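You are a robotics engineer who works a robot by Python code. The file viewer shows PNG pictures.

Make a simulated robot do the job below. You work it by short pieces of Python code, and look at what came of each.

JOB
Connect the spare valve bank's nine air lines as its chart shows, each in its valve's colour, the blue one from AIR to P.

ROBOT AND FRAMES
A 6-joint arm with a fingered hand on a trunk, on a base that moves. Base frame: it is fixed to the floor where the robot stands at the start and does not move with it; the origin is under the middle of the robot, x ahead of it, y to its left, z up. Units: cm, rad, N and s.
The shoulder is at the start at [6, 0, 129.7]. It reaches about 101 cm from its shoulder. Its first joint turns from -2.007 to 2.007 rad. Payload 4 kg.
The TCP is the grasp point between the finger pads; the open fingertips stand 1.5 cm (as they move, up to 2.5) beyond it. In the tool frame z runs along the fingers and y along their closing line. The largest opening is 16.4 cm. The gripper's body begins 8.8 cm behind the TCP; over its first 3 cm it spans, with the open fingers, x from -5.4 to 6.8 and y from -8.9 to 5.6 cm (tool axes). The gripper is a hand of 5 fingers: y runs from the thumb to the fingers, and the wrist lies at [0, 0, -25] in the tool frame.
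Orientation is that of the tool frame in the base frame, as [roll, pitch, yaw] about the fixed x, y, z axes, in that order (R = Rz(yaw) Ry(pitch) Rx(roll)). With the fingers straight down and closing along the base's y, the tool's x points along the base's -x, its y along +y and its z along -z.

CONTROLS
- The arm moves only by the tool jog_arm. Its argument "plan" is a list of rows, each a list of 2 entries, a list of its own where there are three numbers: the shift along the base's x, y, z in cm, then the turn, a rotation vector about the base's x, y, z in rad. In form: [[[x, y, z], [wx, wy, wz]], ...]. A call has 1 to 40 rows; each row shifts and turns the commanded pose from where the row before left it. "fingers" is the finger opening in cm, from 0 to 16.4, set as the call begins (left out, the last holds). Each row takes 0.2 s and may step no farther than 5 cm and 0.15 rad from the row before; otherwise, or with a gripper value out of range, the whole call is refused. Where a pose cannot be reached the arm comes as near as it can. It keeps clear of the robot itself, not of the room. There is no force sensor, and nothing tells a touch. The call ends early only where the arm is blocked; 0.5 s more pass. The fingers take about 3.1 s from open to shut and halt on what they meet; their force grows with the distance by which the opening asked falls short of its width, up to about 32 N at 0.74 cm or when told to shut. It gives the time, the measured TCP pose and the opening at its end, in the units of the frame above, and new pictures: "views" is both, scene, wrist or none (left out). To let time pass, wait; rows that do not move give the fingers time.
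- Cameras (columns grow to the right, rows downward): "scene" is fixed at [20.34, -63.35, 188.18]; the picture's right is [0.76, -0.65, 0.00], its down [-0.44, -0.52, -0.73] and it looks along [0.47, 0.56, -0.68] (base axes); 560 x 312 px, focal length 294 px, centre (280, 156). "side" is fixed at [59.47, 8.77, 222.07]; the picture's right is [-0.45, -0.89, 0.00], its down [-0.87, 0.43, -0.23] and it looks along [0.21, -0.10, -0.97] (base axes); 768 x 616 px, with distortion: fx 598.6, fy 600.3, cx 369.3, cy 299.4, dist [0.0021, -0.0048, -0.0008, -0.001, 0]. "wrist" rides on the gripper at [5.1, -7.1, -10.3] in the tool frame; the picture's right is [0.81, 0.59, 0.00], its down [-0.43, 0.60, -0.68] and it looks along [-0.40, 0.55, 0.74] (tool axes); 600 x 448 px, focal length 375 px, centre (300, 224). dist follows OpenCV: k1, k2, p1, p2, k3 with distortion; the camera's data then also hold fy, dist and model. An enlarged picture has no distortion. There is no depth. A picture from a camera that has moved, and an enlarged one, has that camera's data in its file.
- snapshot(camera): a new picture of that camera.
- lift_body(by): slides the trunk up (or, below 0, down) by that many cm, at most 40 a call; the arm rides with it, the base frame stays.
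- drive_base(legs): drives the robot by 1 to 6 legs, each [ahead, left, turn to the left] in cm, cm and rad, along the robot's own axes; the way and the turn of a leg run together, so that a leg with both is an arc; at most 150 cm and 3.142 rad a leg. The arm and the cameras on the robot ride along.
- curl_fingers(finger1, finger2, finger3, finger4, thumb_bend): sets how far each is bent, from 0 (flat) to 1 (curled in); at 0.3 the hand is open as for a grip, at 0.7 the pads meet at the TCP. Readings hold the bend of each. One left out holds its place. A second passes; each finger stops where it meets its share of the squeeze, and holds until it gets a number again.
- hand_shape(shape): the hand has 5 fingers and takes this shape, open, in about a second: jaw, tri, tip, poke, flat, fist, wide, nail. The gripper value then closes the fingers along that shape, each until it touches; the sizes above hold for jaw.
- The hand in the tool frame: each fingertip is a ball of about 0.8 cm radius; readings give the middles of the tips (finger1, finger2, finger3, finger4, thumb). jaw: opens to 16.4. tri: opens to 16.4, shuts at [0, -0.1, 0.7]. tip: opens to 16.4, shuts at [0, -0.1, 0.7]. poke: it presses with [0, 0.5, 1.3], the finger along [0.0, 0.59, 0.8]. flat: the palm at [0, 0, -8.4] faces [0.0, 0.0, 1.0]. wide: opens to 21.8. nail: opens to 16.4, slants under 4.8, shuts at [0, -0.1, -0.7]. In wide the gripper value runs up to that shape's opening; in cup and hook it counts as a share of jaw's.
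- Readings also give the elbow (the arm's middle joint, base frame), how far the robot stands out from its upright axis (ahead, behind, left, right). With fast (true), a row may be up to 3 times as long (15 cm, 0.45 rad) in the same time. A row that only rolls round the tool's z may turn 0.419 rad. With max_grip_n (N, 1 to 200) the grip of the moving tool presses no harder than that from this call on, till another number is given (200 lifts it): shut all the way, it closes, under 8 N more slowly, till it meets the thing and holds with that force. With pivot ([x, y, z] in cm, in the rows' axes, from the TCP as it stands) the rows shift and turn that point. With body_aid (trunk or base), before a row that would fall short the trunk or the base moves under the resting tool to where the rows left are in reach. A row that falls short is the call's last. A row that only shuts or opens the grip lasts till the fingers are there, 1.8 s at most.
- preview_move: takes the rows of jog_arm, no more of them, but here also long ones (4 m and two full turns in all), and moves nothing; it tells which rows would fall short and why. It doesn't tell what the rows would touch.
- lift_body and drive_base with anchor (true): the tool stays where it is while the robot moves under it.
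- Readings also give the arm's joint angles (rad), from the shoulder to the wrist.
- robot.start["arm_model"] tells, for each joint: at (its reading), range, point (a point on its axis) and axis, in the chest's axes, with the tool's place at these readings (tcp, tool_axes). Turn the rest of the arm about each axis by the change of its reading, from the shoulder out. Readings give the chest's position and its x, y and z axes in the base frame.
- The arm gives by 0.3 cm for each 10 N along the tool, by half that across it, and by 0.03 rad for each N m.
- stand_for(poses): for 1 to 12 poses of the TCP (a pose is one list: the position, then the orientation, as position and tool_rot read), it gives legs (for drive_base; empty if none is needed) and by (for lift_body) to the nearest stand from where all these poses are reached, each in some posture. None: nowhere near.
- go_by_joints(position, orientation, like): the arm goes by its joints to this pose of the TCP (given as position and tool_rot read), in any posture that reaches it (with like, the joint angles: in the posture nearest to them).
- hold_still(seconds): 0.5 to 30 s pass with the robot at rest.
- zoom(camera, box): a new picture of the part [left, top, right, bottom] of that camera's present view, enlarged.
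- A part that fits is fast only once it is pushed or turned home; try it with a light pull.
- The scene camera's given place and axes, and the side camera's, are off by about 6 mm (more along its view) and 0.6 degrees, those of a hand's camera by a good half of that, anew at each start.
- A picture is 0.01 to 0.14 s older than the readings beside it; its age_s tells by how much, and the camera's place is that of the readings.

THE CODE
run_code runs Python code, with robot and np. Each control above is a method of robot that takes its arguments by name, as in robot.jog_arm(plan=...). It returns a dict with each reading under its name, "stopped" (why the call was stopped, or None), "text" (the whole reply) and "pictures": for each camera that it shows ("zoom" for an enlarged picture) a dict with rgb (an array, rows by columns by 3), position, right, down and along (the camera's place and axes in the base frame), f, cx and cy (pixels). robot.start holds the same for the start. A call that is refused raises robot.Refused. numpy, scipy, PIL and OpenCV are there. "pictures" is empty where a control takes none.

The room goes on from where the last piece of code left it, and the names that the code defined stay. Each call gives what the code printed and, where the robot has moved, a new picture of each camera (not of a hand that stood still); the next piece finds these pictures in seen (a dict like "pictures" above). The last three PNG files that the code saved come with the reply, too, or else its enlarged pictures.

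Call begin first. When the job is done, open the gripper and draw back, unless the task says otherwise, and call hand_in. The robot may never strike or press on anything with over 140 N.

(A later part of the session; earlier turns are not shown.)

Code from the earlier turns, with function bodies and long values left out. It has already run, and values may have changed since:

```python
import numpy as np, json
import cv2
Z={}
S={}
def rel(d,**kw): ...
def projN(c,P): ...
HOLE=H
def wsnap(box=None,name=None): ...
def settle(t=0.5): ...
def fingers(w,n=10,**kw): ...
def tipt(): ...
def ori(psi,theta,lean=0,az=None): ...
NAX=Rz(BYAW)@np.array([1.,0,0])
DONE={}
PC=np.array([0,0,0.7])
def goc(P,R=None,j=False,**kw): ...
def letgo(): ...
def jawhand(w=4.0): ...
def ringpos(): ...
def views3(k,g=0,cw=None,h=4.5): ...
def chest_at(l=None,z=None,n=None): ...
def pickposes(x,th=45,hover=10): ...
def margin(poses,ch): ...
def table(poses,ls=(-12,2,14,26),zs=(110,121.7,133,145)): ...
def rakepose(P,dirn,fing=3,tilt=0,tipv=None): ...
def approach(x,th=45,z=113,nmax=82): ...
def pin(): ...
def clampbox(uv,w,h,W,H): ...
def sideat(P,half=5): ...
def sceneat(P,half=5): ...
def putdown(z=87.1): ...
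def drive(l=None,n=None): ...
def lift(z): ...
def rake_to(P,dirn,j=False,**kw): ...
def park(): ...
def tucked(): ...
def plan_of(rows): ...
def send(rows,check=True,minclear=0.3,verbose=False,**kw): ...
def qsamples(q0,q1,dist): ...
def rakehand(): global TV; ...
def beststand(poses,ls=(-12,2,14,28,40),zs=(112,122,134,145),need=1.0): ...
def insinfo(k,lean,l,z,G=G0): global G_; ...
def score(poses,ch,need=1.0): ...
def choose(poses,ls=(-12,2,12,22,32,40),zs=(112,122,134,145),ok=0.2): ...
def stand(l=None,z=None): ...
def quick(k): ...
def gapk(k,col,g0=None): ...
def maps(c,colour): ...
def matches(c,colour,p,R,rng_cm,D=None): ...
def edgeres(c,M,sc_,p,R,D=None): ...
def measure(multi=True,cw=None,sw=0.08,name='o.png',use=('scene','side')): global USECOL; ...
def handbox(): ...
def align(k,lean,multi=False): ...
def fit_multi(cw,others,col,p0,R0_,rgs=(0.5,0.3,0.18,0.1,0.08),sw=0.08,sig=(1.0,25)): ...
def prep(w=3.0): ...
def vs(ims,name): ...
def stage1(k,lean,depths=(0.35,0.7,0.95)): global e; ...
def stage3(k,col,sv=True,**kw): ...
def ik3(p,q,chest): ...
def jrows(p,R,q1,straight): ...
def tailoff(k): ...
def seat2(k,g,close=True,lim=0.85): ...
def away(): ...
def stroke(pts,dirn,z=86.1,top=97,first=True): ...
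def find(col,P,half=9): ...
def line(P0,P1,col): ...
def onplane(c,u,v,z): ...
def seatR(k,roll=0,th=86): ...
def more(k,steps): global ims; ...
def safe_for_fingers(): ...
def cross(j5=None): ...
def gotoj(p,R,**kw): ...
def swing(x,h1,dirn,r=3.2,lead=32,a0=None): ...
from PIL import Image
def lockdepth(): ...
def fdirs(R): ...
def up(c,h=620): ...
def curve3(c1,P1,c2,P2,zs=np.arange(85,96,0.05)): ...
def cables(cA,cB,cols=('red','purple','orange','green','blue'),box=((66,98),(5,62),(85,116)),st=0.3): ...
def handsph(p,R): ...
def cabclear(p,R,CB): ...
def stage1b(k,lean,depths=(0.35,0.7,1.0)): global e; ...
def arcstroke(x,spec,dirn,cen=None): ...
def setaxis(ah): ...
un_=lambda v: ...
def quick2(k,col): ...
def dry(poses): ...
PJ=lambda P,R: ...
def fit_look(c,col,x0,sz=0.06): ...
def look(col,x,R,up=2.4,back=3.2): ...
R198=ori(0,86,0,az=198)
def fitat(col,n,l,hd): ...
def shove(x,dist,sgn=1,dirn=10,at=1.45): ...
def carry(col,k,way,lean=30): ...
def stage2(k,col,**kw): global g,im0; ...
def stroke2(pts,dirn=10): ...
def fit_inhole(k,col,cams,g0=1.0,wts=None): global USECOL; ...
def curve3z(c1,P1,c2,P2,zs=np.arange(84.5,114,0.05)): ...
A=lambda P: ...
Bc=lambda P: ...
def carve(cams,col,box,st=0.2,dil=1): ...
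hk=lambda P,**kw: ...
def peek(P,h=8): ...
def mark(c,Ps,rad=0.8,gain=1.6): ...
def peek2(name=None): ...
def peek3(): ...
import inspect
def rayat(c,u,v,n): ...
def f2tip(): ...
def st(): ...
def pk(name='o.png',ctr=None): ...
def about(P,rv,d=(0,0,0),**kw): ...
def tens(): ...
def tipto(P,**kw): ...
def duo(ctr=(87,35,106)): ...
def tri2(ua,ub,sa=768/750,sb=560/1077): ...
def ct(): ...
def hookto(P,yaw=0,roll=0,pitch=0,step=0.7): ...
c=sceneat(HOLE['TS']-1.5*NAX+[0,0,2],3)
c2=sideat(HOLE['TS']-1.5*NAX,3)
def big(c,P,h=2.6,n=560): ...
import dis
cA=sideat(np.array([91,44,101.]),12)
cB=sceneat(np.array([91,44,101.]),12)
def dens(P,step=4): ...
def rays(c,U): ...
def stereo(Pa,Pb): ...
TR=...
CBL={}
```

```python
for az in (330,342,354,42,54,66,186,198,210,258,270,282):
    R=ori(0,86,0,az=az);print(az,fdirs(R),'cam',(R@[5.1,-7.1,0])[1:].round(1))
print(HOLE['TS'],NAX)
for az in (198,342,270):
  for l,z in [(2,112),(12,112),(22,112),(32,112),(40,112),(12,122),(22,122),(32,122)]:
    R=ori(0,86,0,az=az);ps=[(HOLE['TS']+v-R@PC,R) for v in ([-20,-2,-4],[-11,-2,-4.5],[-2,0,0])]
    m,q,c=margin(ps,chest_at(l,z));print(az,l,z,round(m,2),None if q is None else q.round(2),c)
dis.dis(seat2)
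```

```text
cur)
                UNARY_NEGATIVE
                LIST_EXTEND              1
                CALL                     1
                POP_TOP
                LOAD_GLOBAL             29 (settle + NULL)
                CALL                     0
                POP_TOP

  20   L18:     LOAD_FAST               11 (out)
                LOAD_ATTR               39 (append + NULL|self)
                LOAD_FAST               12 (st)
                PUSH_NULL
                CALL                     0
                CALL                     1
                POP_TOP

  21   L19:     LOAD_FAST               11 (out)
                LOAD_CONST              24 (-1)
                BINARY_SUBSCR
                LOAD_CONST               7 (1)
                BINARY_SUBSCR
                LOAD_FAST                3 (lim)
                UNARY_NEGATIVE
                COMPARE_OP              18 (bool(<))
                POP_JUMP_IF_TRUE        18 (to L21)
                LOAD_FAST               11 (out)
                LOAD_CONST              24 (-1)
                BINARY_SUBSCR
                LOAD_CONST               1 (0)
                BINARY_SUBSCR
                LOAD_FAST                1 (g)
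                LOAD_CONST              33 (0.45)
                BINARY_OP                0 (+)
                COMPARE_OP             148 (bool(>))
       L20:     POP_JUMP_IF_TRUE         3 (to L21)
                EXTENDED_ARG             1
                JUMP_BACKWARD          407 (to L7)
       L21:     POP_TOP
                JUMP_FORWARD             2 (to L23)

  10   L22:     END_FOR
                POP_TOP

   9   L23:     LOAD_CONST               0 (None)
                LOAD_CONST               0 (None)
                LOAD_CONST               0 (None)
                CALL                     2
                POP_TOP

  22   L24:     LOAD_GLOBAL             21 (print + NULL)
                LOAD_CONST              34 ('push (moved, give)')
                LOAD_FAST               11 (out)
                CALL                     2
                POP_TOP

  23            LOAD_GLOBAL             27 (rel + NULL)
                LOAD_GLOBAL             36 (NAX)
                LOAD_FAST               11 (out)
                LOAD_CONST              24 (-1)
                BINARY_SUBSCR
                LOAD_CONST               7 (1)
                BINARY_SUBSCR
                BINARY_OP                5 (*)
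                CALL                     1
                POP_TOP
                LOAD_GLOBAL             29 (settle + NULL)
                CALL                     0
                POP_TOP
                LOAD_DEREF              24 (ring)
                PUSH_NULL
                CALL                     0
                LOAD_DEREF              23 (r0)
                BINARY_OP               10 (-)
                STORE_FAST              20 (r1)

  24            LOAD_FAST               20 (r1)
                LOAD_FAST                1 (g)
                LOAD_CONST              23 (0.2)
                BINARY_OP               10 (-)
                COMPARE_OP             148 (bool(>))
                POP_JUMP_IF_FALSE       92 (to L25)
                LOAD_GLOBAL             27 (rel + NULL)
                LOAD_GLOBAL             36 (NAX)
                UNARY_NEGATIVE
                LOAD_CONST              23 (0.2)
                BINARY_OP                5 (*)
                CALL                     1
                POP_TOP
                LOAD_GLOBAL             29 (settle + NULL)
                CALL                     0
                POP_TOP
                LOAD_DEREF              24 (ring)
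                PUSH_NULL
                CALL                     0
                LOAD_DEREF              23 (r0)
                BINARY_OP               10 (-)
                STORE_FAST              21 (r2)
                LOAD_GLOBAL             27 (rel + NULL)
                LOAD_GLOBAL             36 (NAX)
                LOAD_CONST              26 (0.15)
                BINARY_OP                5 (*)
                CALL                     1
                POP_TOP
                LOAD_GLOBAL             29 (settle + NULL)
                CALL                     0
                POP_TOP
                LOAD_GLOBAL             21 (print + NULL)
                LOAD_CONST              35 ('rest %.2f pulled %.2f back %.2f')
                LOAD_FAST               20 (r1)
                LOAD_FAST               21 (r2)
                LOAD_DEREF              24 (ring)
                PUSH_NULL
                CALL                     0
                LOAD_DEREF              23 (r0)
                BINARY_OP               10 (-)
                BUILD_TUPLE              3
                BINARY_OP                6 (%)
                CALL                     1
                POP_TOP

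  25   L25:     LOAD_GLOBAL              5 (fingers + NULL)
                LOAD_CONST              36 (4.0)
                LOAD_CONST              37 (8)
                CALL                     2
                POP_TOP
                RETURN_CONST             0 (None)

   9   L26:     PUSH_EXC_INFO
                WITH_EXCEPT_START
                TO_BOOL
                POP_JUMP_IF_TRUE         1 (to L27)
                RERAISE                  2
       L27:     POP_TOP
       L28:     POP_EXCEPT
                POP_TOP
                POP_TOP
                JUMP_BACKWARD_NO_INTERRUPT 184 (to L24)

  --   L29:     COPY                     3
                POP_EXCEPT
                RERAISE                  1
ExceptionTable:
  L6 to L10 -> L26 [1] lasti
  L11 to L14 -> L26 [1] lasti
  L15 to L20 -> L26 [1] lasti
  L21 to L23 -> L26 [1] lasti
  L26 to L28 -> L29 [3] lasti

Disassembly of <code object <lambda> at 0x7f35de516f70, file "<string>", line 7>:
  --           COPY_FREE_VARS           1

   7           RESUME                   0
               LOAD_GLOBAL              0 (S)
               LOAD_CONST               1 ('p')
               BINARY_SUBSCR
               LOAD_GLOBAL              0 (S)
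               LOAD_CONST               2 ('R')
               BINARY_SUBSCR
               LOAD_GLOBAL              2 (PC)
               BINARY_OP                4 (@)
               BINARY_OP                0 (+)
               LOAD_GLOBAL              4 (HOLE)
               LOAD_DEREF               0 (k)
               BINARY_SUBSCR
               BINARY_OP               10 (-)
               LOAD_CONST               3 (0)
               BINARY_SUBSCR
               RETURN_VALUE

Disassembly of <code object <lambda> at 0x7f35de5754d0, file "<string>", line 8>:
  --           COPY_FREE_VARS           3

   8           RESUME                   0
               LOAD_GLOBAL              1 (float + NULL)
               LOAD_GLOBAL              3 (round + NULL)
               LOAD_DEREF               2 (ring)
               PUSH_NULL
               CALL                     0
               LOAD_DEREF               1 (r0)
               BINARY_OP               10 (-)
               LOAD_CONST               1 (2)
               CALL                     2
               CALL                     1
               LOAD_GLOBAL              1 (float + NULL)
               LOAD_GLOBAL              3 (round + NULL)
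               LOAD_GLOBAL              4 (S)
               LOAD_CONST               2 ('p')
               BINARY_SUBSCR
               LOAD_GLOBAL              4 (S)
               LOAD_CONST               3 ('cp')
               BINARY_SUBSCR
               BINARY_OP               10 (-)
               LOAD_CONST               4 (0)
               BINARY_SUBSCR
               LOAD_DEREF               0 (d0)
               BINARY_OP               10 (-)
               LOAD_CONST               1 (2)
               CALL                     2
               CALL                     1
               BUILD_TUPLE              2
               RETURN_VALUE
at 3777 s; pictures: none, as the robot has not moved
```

```python
for az in (330,342,354,42,54,66,186,198,210,258,270,282):
    R=ori(0,86,0,az=az);print(az,fdirs(R),'cam',(R@[5.1,-7.1,0])[1:].round(1))
print(HOLE['TS'],NAX,fdirs(R198))
for az in (198,342,270):
  for l,z in [(2,112),(12,112),(22,112),(32,112),(40,112),(22,122),(32,122)]:
    R=ori(0,86,0,az=az);ps=[(HOLE['TS']+v-R@PC,R) for v in ([-20,-2,-4],[-11,-2,-4.5],[-2,0,0])]
    m,q,c=margin(ps,chest_at(l,z));print(az,l,z,round(m,2),None if q is None else q.round(2),c and (round(c[0],1),)+c[1:])
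```

```text
330 [-114, -42, 30, 102, 174] cam [3.6 7.9]
342 [-126, -54, 18, 90, 162] cam [5.2 7. ]
354 [-138, -66, 6, 78, 150] cam [6.5 5.8]
42 [-114, -42, 30, 102, 174] cam [ 8.7 -1. ]
54 [-126, -54, 18, 90, 162] cam [ 8.3 -2.7]
66 [-138, -66, 6, 78, 150] cam [ 7.5 -4.4]
186 [-114, -42, 30, 102, 174] cam [-7.6 -4.3]
198 [-126, -54, 18, 90, 162] cam [-8.3 -2.6]
210 [-138, -66, 6, 78, 150] cam [-8.7 -0.9]
258 [-114, -42, 30, 102, 174] cam [-6.5  5.9]
270 [-126, -54, 18, 90, 162] cam [-5.1  7.1]
282 [-138, -66, 6, 78, 150] cam [-3.5  8. ]
[100.749  44.531  99.358] [1.    0.003 0.   ] [-126, -54, 18, 90, 162]
198 2 112 0.15 [-0.95  0.86  0.    1.85 -2.12  1.26  0.89] (np.float64(4.3), 'wrist', 'table')
198 12 112 0.1 [-0.81  0.76  0.    2.1  -2.29  1.31  1.05] (np.float64(4.3), 'wrist', 'table')
198 22 112 0.03 [-0.62  0.7   0.    2.3  -2.51  1.38  1.17] (np.float64(4.3), 'wrist', 'table')
198 32 112 -0.04 [-0.35  0.67  0.    2.43  0.35 -1.46 -1.9 ] (np.float64(4.3), 'wrist', 'table')
198 40 112 -0.08 [-0.09  0.66  0.    2.47  0.09 -1.49 -1.89] (np.float64(4.3), 'wrist', 'table')
198 22 122 -0.1 [-0.62  1.01  0.    2.15 -2.52  1.51  1.26] (np.float64(4.3), 'wrist', 'table')
198 32 122 -0.2 [-0.35  1.    0.    2.26  0.35 -1.62 -1.84] (np.float64(4.3), 'wrist', 'table')
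342 2 112 0.15 [-0.95  0.86  0.    1.85  1.02 -1.26  1.52] (np.float64(4.3), 'wrist', 'table')
342 12 112 0.1 [-0.81  0.76  0.    2.1   0.85 -1.31  1.68] (np.float64(4.3), 'wrist', 'table')
342 22 112 0.03 [-0.62  0.7   0.    2.3   0.63 -1.38  1.8 ] (np.float64(4.3), 'wrist', 'table')
342 32 112 -0.04 [-0.35  0.67  0.    2.43  0.35 -1.46  1.87] (np.float64(4.3), 'wrist', 'table')
342 40 112 -0.08 [-0.09  0.66  0.    2.47  0.09 -1.49  1.88] (np.float64(4.3), 'wrist', 'table')
342 22 122 -0.1 [-0.62  1.01  0.    2.15 -2.52  1.51 -1.25] (np.float64(4.3), 'wrist', 'table')
342 32 122 -0.2 [-0.35  1.    0.    2.26  0.35 -1.62  1.93] (np.float64(4.3), 'wrist', 'table')
270 2 112 0.15 [-0.95  0.86  0.    1.85 -2.12  1.26 -0.37] (np.float64(4.3), 'wrist', 'table')
270 12 112 0.1 [-0.81  0.76  0.    2.1  -2.29  1.31 -0.21] (np.float64(4.3), 'wrist', 'table')
270 22 112 0.03 [-0.62  0.7   0.    2.3  -2.51  1.38 -0.09] (np.float64(4.3), 'wrist', 'table')
270 32 112 -0.04 [-0.35  0.67  0.    2.43 -2.79  1.46 -0.02] (np.float64(4.3), 'wrist', 'table')
270 40 112 -0.21 [-0.07  0.73  0.    2.22 -3.07  1.31 -0.01] (np.float64(4.3), 'wrist', 'table')
270 22 122 -0.1 [-0.62  1.01  0.    2.15 -2.52  1.51  0.01] (np.float64(4.3), 'wrist', 'table')
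270 32 122 -0.2 [-0.35  1.    0.    2.26 -2.79  1.62  0.04] (np.float64(4.3), 'wrist', 'table')
at 3777 s; pictures: none, as the robot has not moved
```

```python
jawhand(4.0)
RT=ori(0,86,0,az=212)
dry([(np.array(P)-RT@PC,RT) for P in ([72,30,108],[78,42,97],[86,43,95.3],[98.5,44.5,99.3])])
goc([72,30,108],RT,j=True,spin=True);print(S['q'])
goc([78,43.1,96],RT,j=True);print(S['q'])
goc([85,43.1,95.3],step=1.5);settle();print(S['p']-S['cp'],tipt())
def ringv(name='o.png',ctr=None):
    P=S['p']+S['R']@PC;cw=wsnap();cB=sceneat(P+[0,0,1] if ctr is None else ctr,8);cA=sideat(P-[2,0,0] if ctr is None else ctr,8);print('ring',P.round(2),'dev',(S['p']-S['cp']).round(2),np.hypot(*np.array(S['r']['fingertips'])[:,:2].T).round(2))
    vs([np.hstack([cv2.resize(mark(cw,[P],0.3,2.0),(589,440)),cv2.resize(mark(cB,[P],0.3),(790,440))[:,70:720],cv2.resize(mark(cA,[P],0.3),(550,440))])],name)
ringv()
```

```text
[ 71.  30. 108.] [-0.96  0.3   0.    2.4  -2.11  1.26  0.64]
[77. 42. 97.] [-1.    0.8   0.    1.92 -2.07  1.28  0.64]
[85. 43. 95.] [-0.88  0.92  0.    1.7  -2.16  1.19  0.59]
[98. 44. 99.] [-0.75  1.03  0.    1.33 -2.18  0.97  0.39]
[-0.97   0.293  0.     2.403 -2.098  1.265  0.632]
[-1.019  0.834  0.     1.881 -2.054  1.295  0.641]
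[-0.105  0.154  0.041] f1[2.83, -0.88, 0.64] f2[1.53, 2.25, 0.75] f3[-1.61, 2.28, 0.72] f4[-2.64, -0.77, 0.68] th[-0.07, -2.75, 0.66]
ring [84.9  43.25 95.34] dev [-0.1   0.15  0.04] [2.96 2.72 2.79 2.75 2.75]
at 3801 s; pictures: scene, wrist, side, o.png
```

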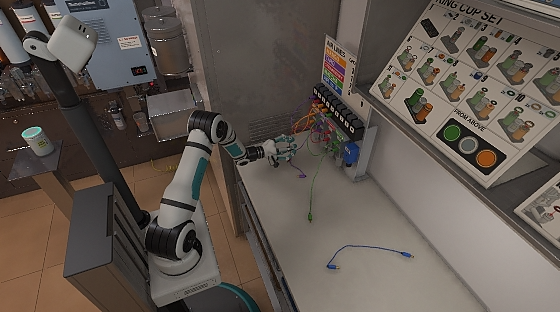

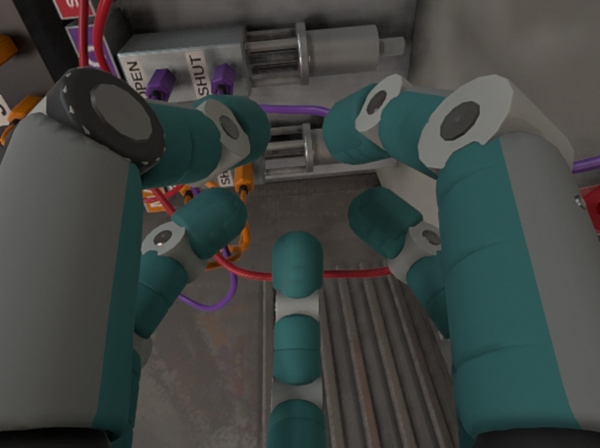

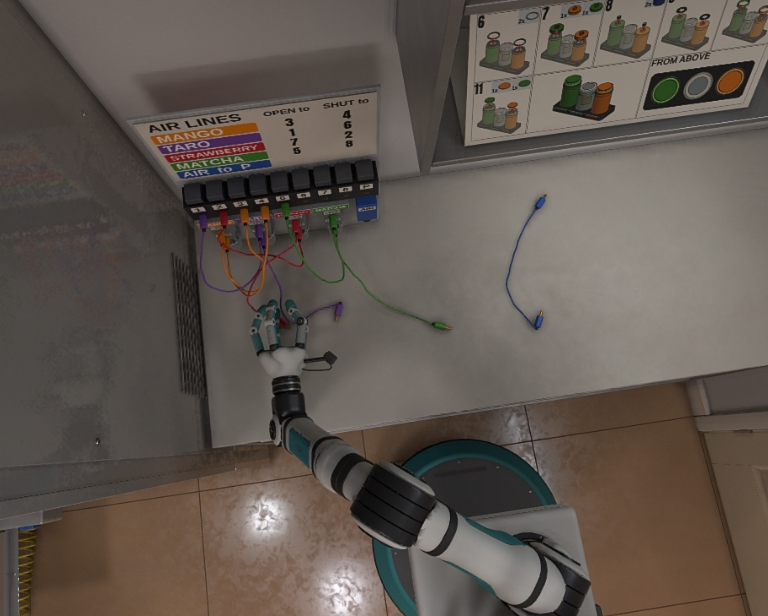

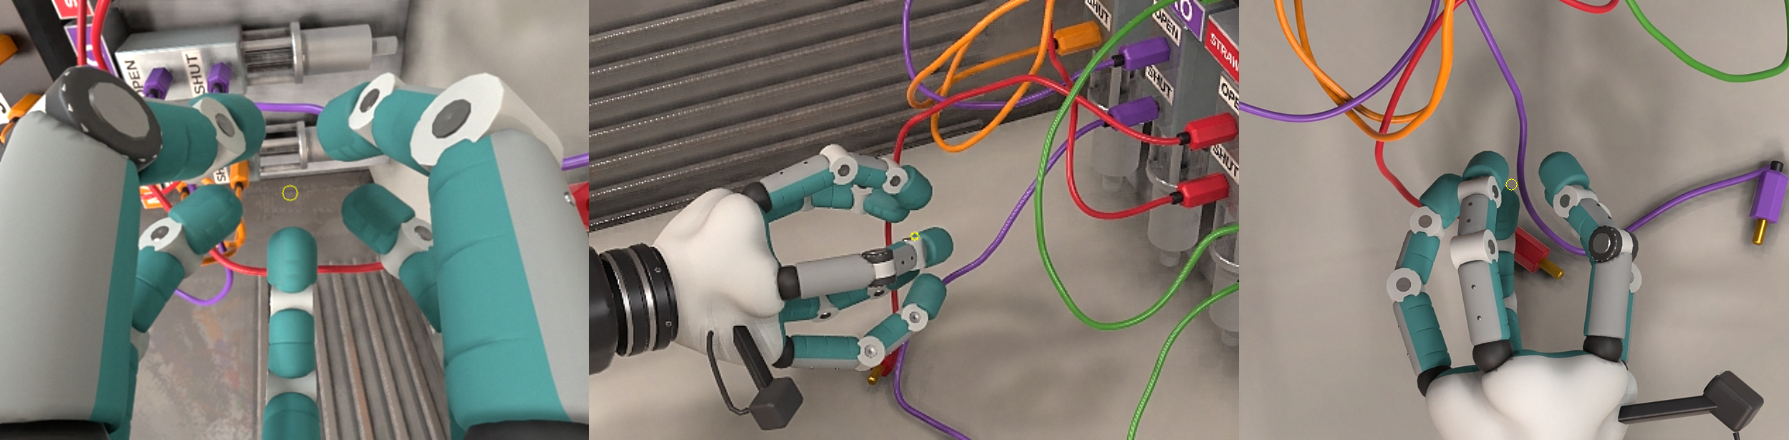

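```python
goc([91.2,43.0,95.3],step=0.7);settle();ringv()
```

```text
ring [90.95 42.99 95.2 ] dev [-0.25 -0.01 -0.1 ] [2.96 2.72 2.79 2.75 2.75]
at 3804 s; pictures: scene, wrist, side, o.png
```

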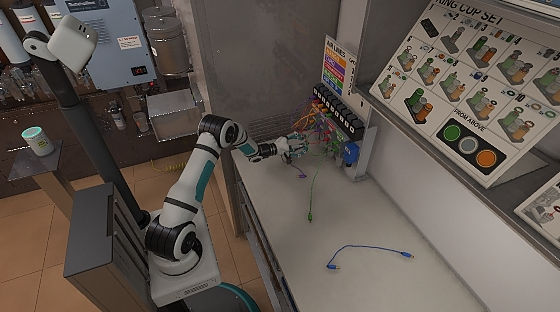

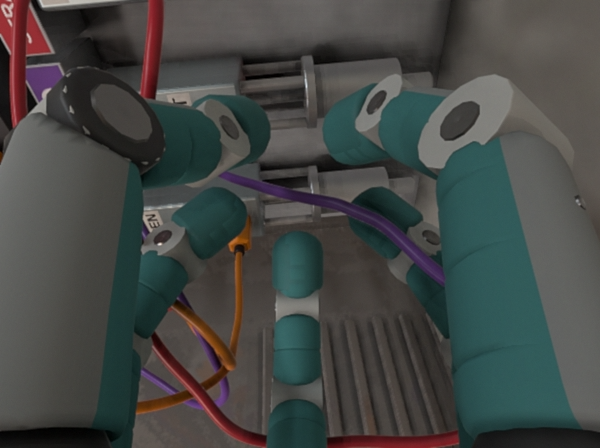

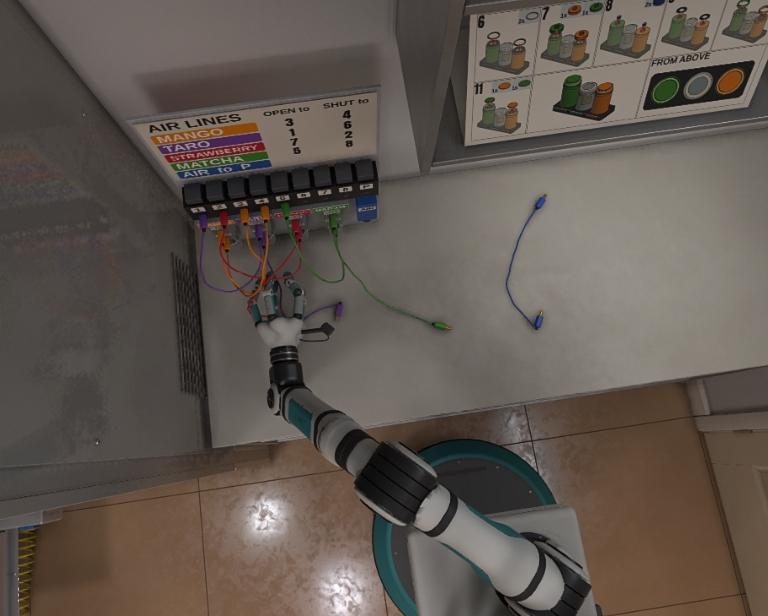

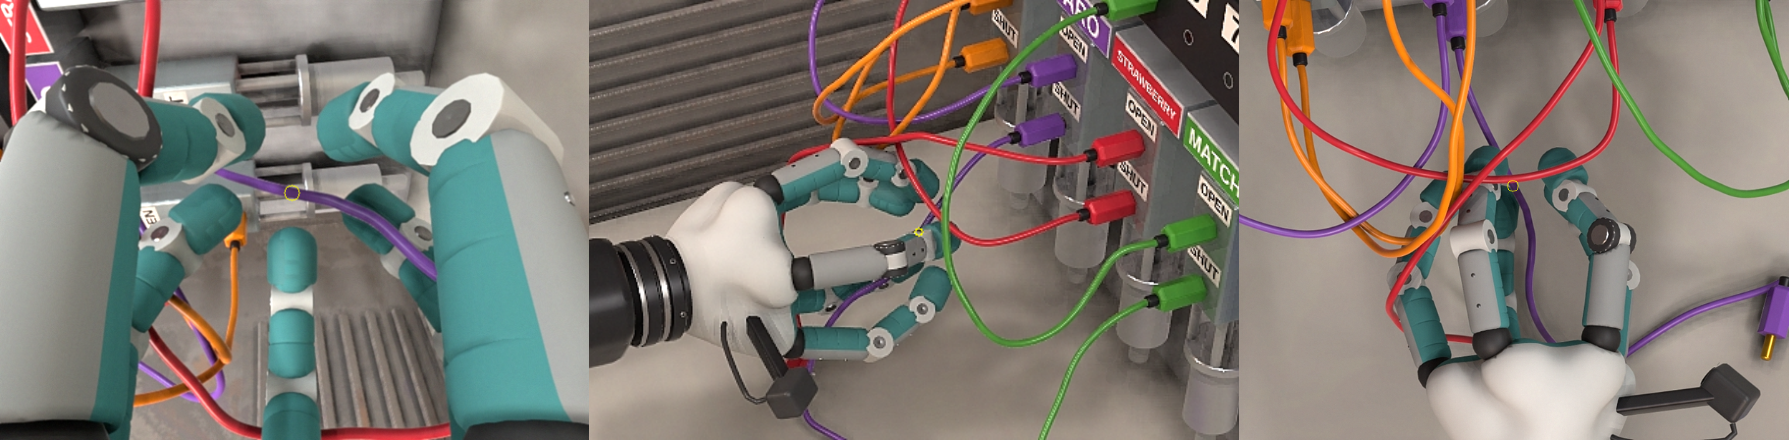

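```python
goc([93.4,43.5,95.9],step=0.6);settle()
goc([94.2,43.8,96.8],step=0.5,fingers=3.0);fingers(3.0,5);ringv()
```

```text
ring [93.94 43.9  96.81] dev [-0.26  0.1   0.  ] [2.43 2.3  2.24 2.33 2.27]
at 3808 s; pictures: scene, wrist, side, o.png
```

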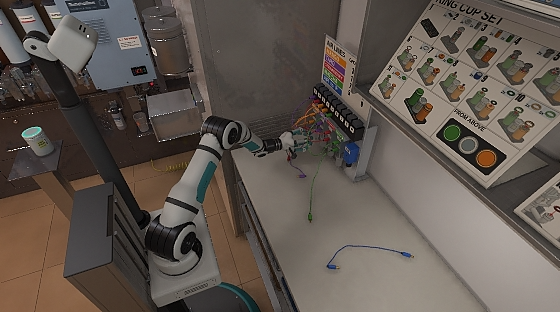

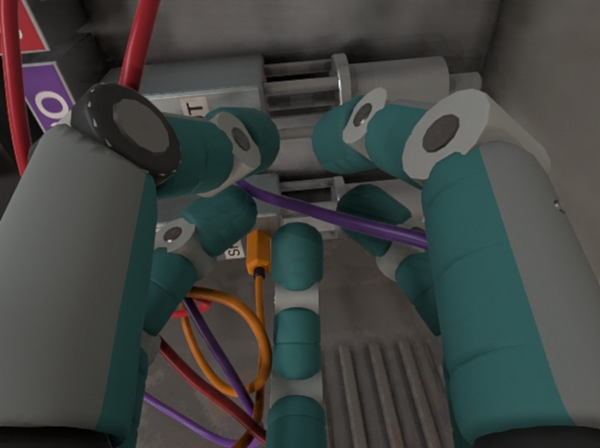

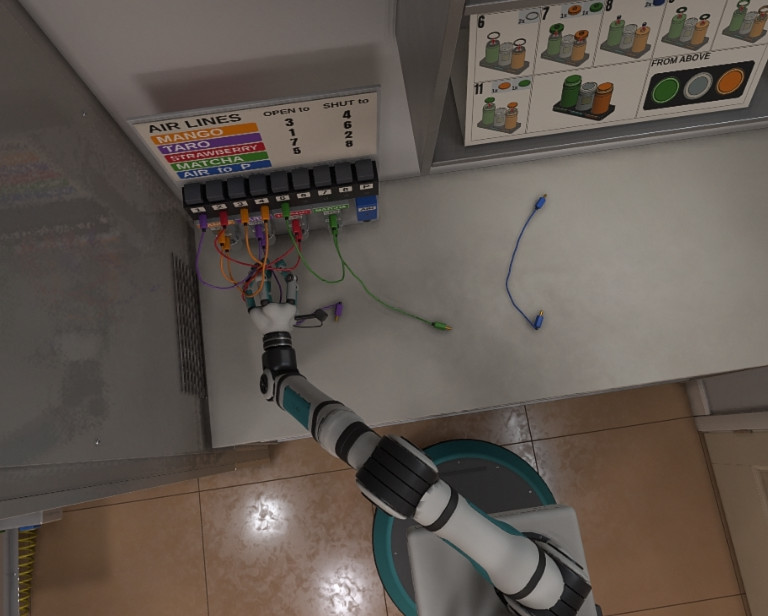

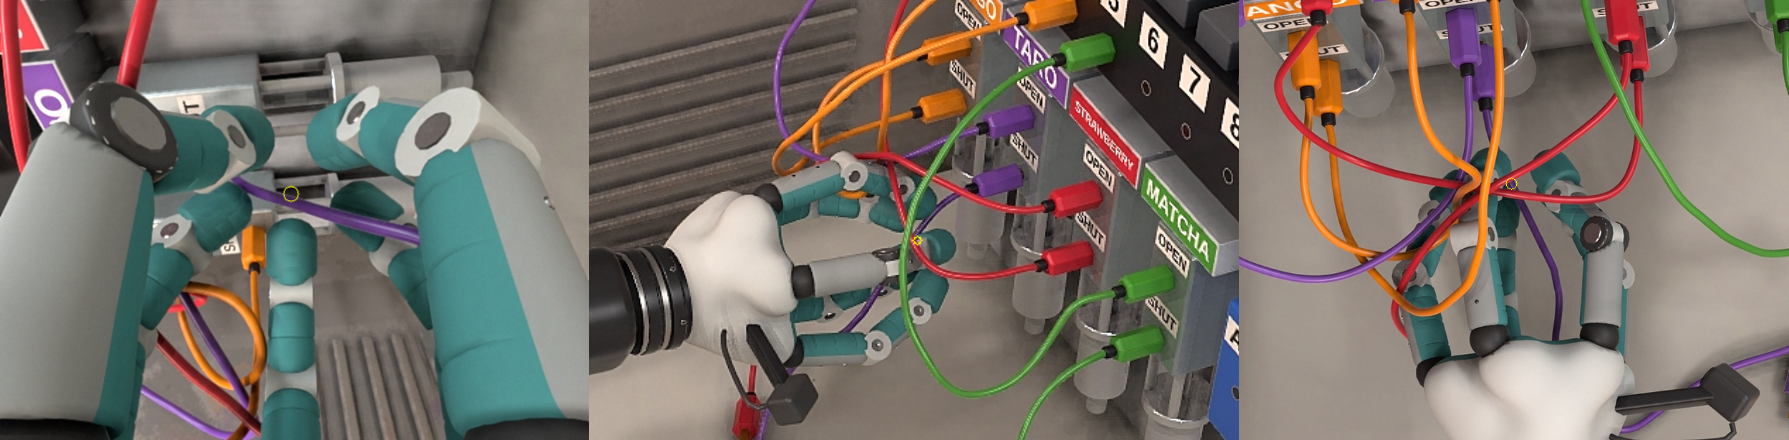

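```python
goc([95.4,44.25,98.3],step=0.5);goc([96.5,44.45,99.15],step=0.5);settle();ringv(ctr=np.array([95.5,44.5,100]))
```

```text
ring [96.29 44.66 99.22] dev [-0.21  0.21  0.06] [2.43 2.3  2.32 2.35 2.27]
at 3811 s; pictures: scene, wrist, side, o.png
```

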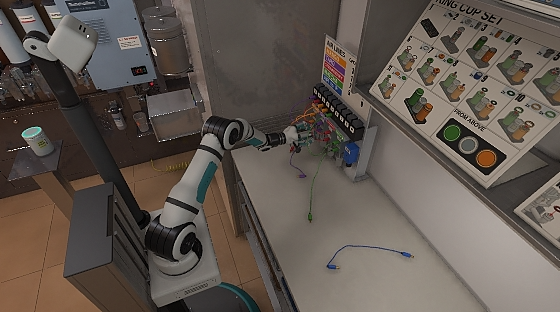

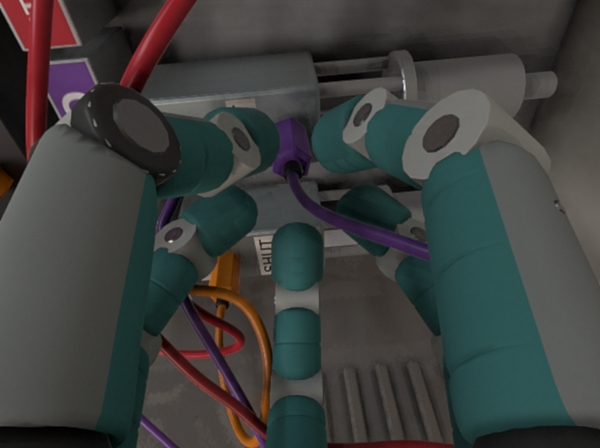

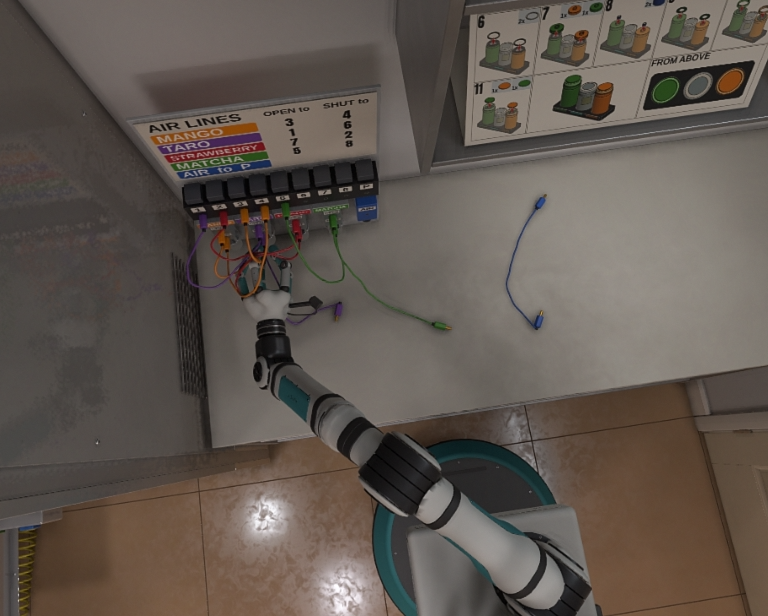

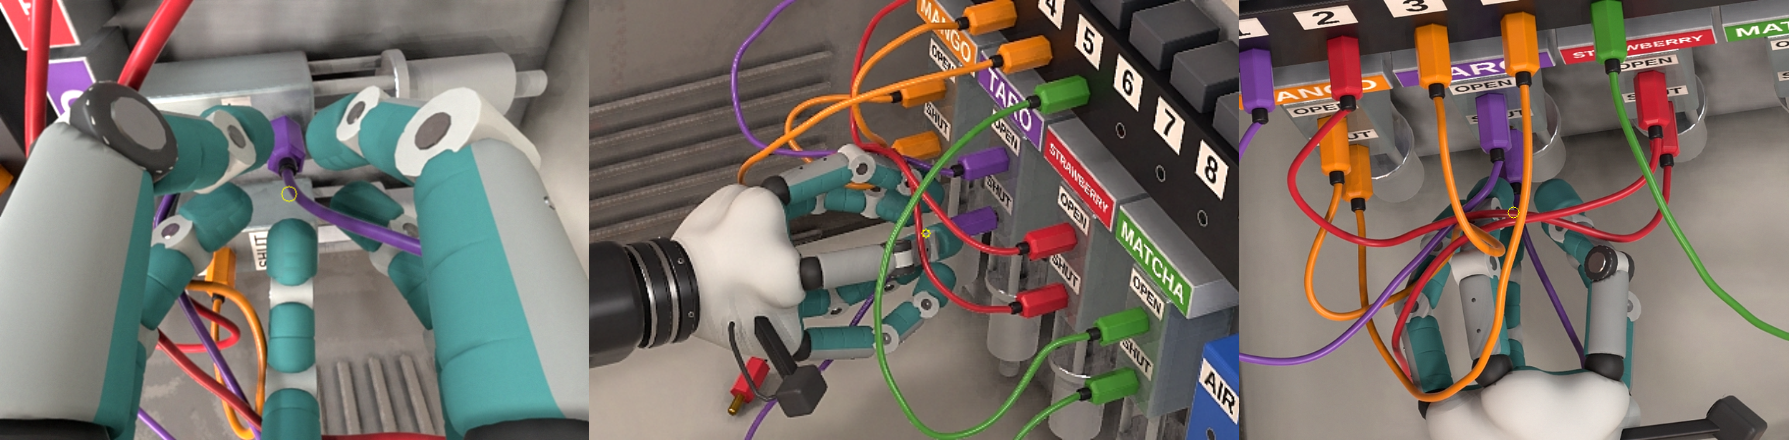

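```python
dv=S['p']-S['cp']
goc(HOLE['TS']+[-2.2,0,-0.1]-dv,step=0.4);settle();print((S['p']+S['R']@PC-HOLE['TS']).round(2),(S['p']-S['cp']).round(2),tipt())
a=np.hstack(views3('TS',0.25))[30:420];ringv(name='o2.png',ctr=np.array([95.5,44.5,100]))
vs([a,np.array(Image.open('o2.png'))],'o.png');import os;os.remove('o2.png')
```

```text
[-2.38 -0.03 -0.23] [-0.39  0.18 -0.08] f1[2.26, -0.89, 0.79] f2[1.36, 1.86, 0.82] f3[-1.41, 1.88, 0.69] f4[-2.27, -0.73, 0.61] th[0.01, -2.27, 0.66]
ring [98.37 44.5  99.13] dev [-0.39  0.18 -0.08] [2.43 2.3  2.35 2.38 2.27]
at 3813 s; pictures: scene, wrist, side, o.png
```

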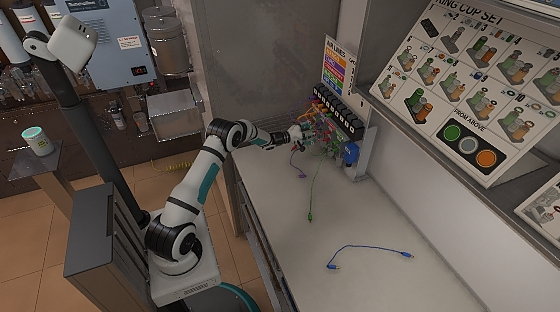

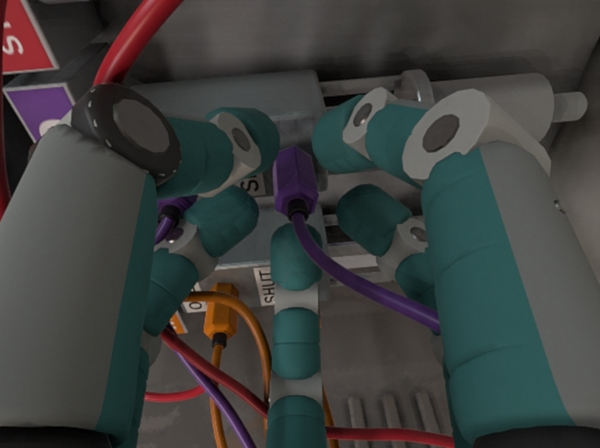

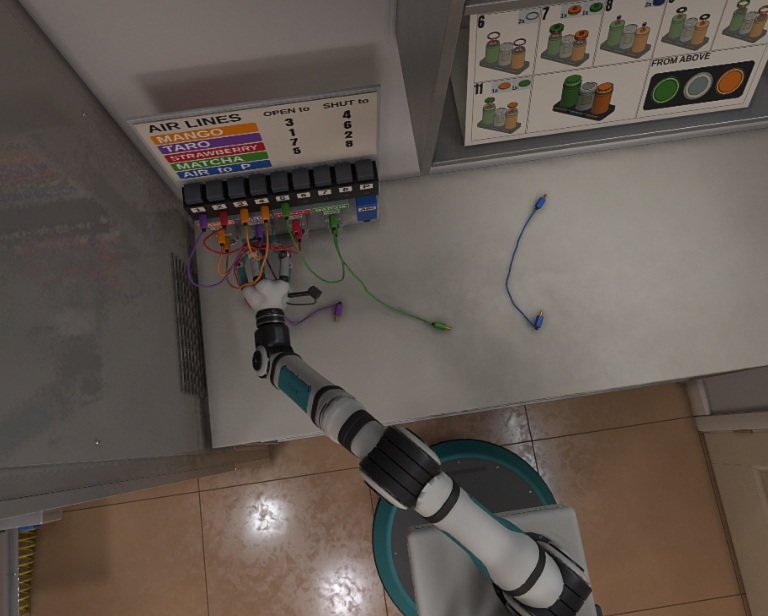

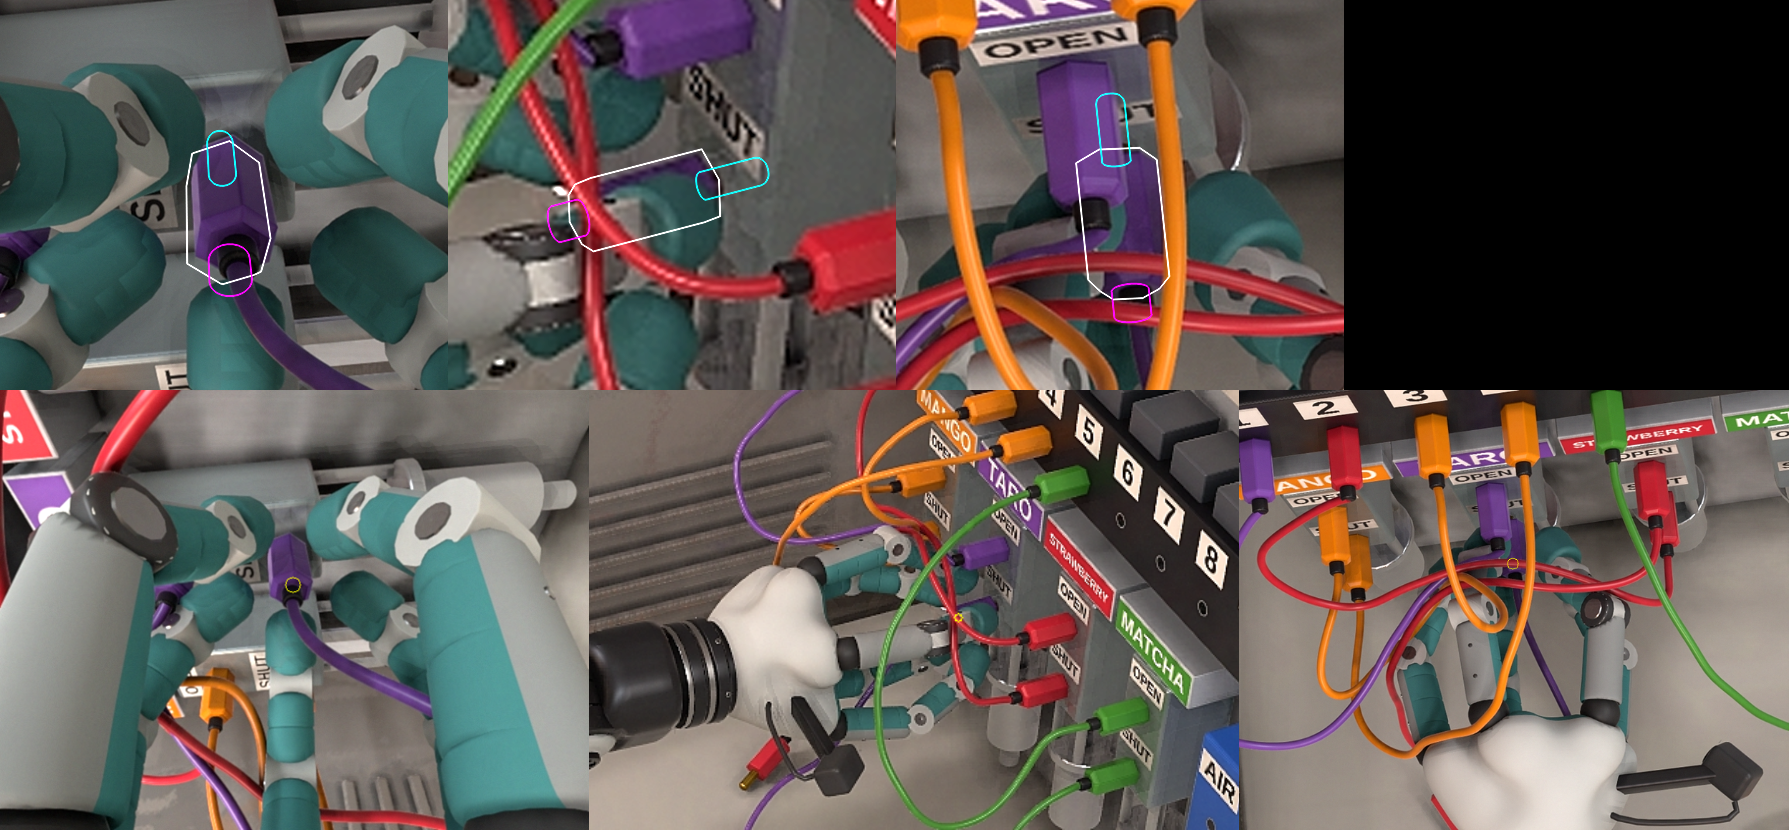

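```python
rel([0.25,0,0.1]);settle()
fingers(0,10,max_grip_n=200);T=np.array(S['r']['fingertips']);print('radii',np.hypot(T[:,0],T[:,1]).round(2),'tail',tailoff('TS'),(S['p']-S['cp']).round(2))
def ringn(k): return float((S['p']+S['R']@PC-HOLE[k])[0])
def pushx(k,g,lim=0.85,st_=0.2):
    r0=ringn(k);d0=(S['p']-S['cp'])[0];out=[]
    for i in range(10):
        rel(NAX*st_,step=st_);settle();out.append((round(ringn(k)-r0,2),round(float((S['p']-S['cp'])[0]-d0),2)))
        if out[-1][1]<-lim or out[-1][0]>g+0.45: break
    print('push (moved, give)',out);rel(NAX*out[-1][1]);settle();print('rest',round(ringn(k)-r0,2),tipt());return r0
assert np.hypot(T[:,0],T[:,1]).max()<1.95
r0=pushx('TS',0.25,lim=0.75)
vs([np.hstack(views3('TS',0.0))[30:420]],'o.png')
```

```text
radii [1.08 1.23 1.38 1.12 1.14] tail (array([0.064, 0.036]), array([-0.05 ,  0.115,  1.192])) [-0.16  0.15  0.11]
at [98.19 44.53 99.39] dev [-0.72  0.21  0.04] [ 0.001 -0.004  0.001] q [-0.74  1.03  0.    1.32 -2.18  0.97  0.39] None
at [98.52 44.49 99.39] dev [-0.8   0.17  0.04] [-0.    -0.006 -0.002] q [-0.74  1.04  0.    1.31 -2.18  0.96  0.39] None
at [98.54 44.5  99.4 ] dev [-0.98  0.17  0.05] [-0.001 -0.007 -0.   ] q [-0.74  1.04  0.    1.31 -2.18  0.96  0.39] None
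push (moved, give) [(0.02, -0.18), (0.02, -0.38), (0.05, -0.55), (0.35, -0.45), (0.36, -0.64), (0.39, -0.81)]
rest 0.33 f1[1.13, -0.38, 0.66] f2[0.74, 0.89, 0.73] f3[-0.59, 1.19, 0.67] f4[-1.04, -0.42, 0.6] th[0.04, -1.14, 0.58]
at 3825 s; pictures: scene, wrist, side, o.png
```

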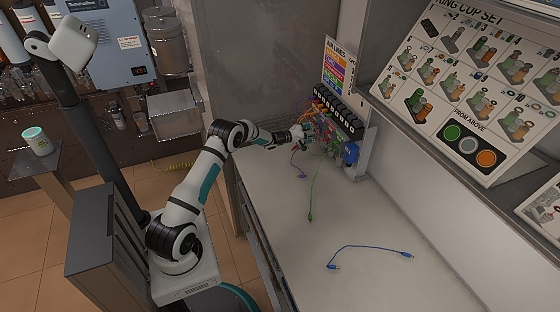

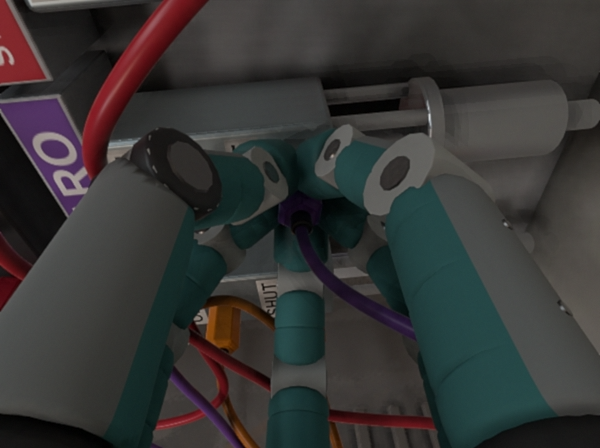

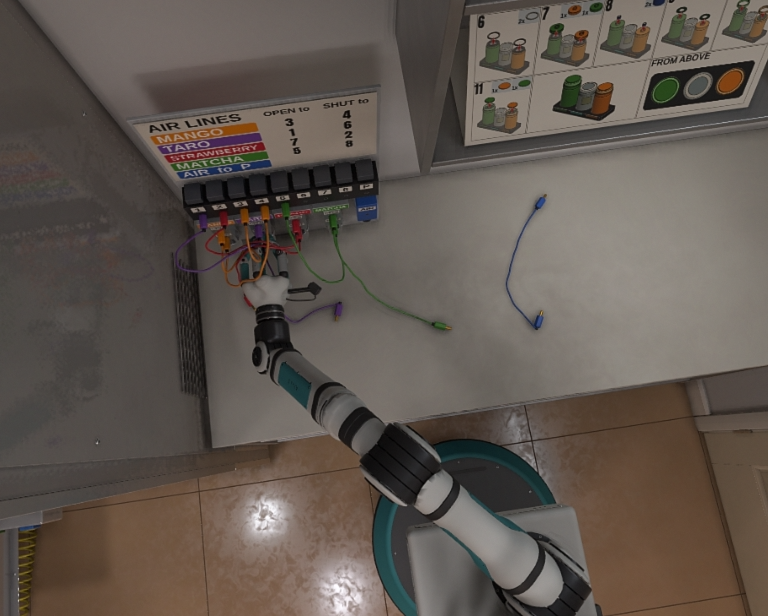

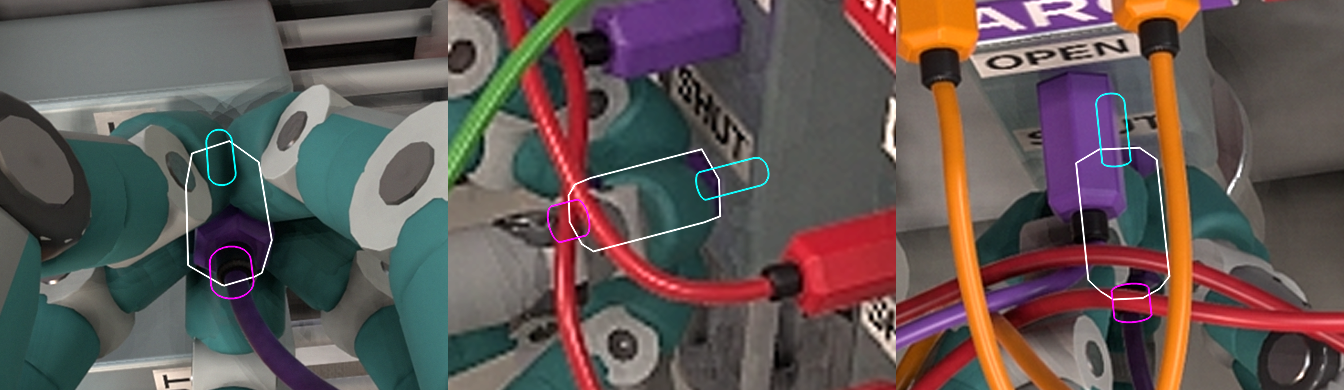

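```python
a=ringn('TS')-r0;rel(-NAX*0.2);settle();b=ringn('TS')-r0;rel(NAX*0.15);settle();print(round(a,2),round(b,2),round(ringn('TS')-r0,2),(S['p']-S['cp']).round(2))
fingers(3.0,10);settle();print(tipt(),(S['p']-S['cp']).round(2))
goc([96.5,44.45,99.15],step=0.4);settle()
a=np.hstack(views3('TS',0.0))[30:420];ringv(name='o2.png',ctr=np.array([95.5,44.5,100]))
vs([a,np.array(Image.open('o2.png'))],'o.png');os.remove('o2.png')
```

```text
0.33 0.37 0.37 [-0.12  0.23 -0.03]
f1[2.23, -0.74, 0.66] f2[1.43, 1.89, 0.66] f3[-1.29, 1.8, 0.56] f4[-2.17, -0.71, 0.72] th[-0.08, -2.28, 0.78] [-0.52  0.03 -0.37]
ring [96.23 44.6  99.15] dev [-0.27  0.16  0.  ] [2.35 2.37 2.4  2.28 2.28]
at 3833 s; pictures: scene, wrist, side, o.png
```

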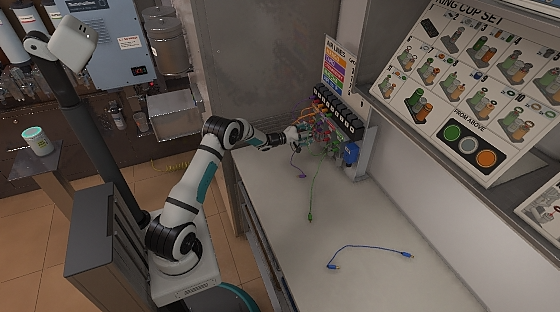

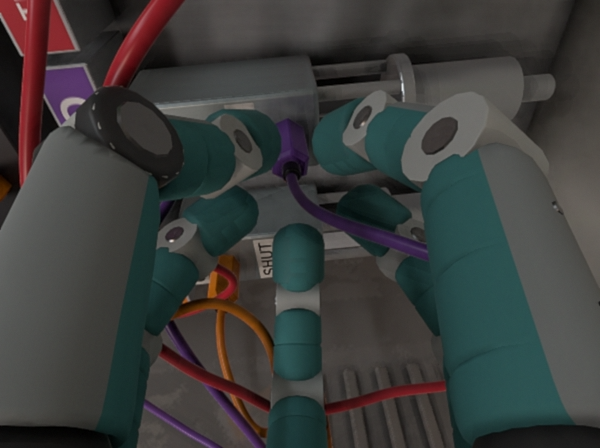

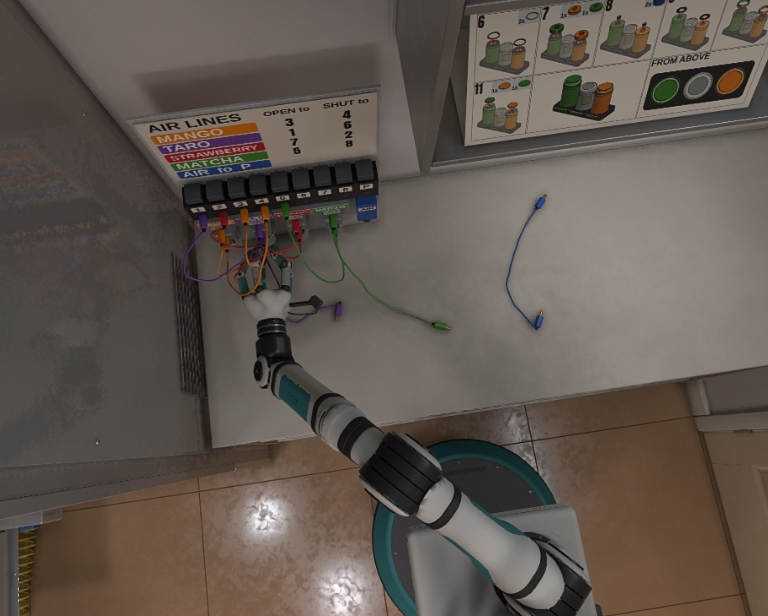

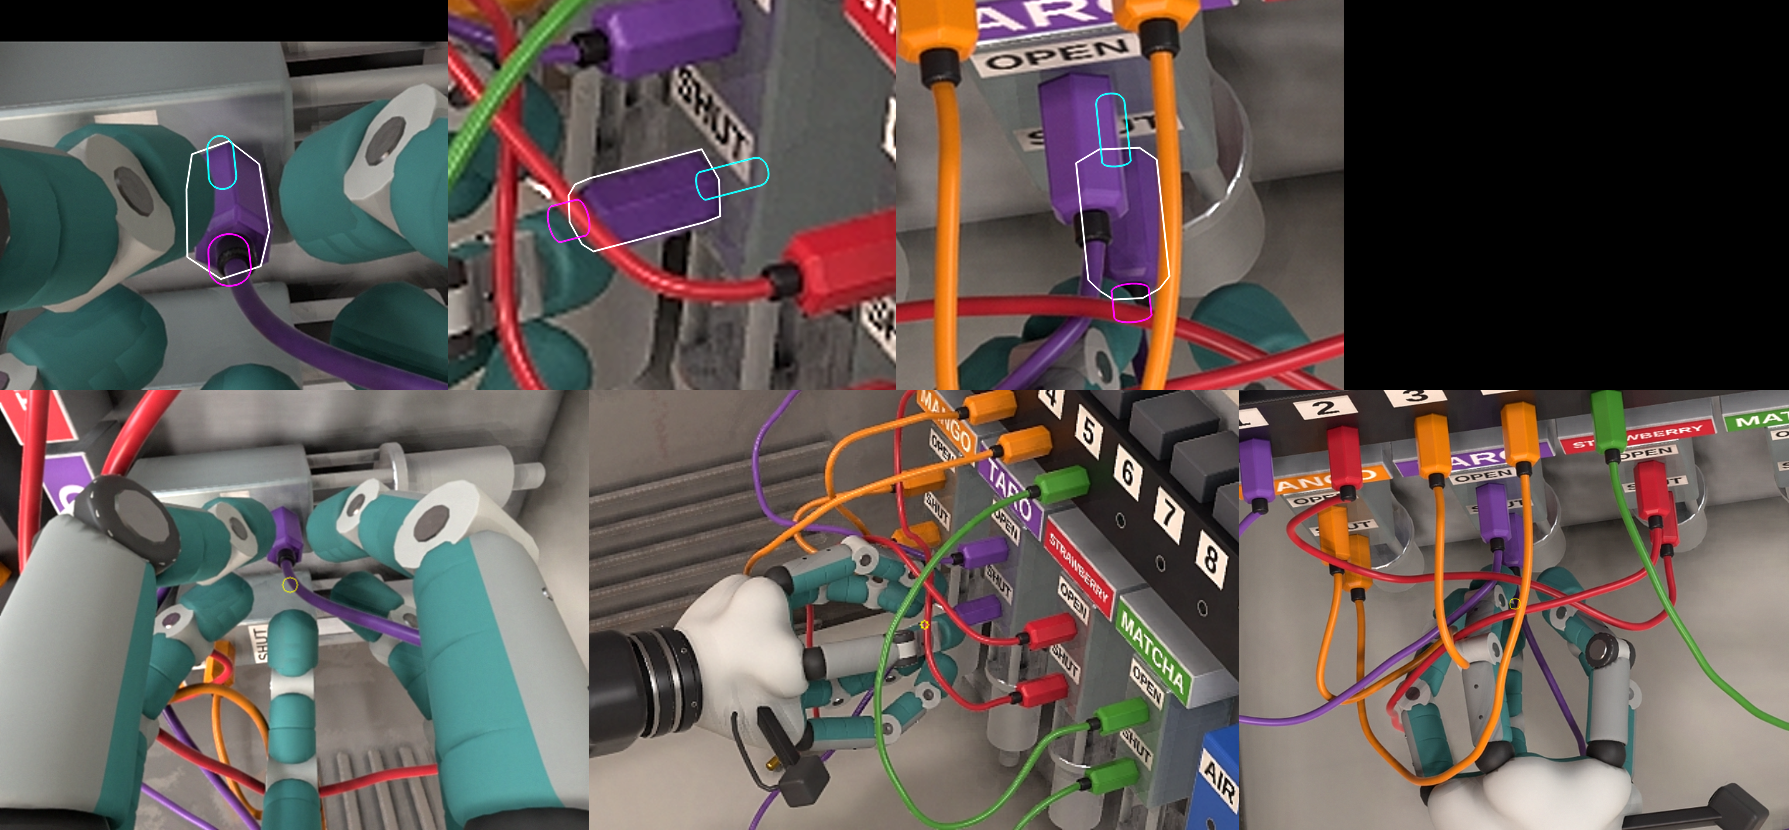

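```python
goc([95.4,44.25,98.3],step=0.5);goc([94.2,43.8,96.6],step=0.5);goc([93.2,43.4,95.4],step=0.5,fingers=4.0);settle();print((S['p']-S['cp']).round(2),tipt())
goc([91,43.0,94.4],step=0.5);settle();ringv()
```

```text
[-0.27  0.16  0.04] f1[2.67, -0.89, 0.71] f2[1.55, 2.27, 0.75] f3[-1.66, 2.33, 0.72] f4[-2.6, -0.96, 0.63] th[-0.02, -2.82, 0.69]
ring [90.82 43.1  94.36] dev [-0.18  0.1  -0.04] [2.81 2.75 2.86 2.77 2.82]
at 3839 s; pictures: scene, wrist, side, o.png
```

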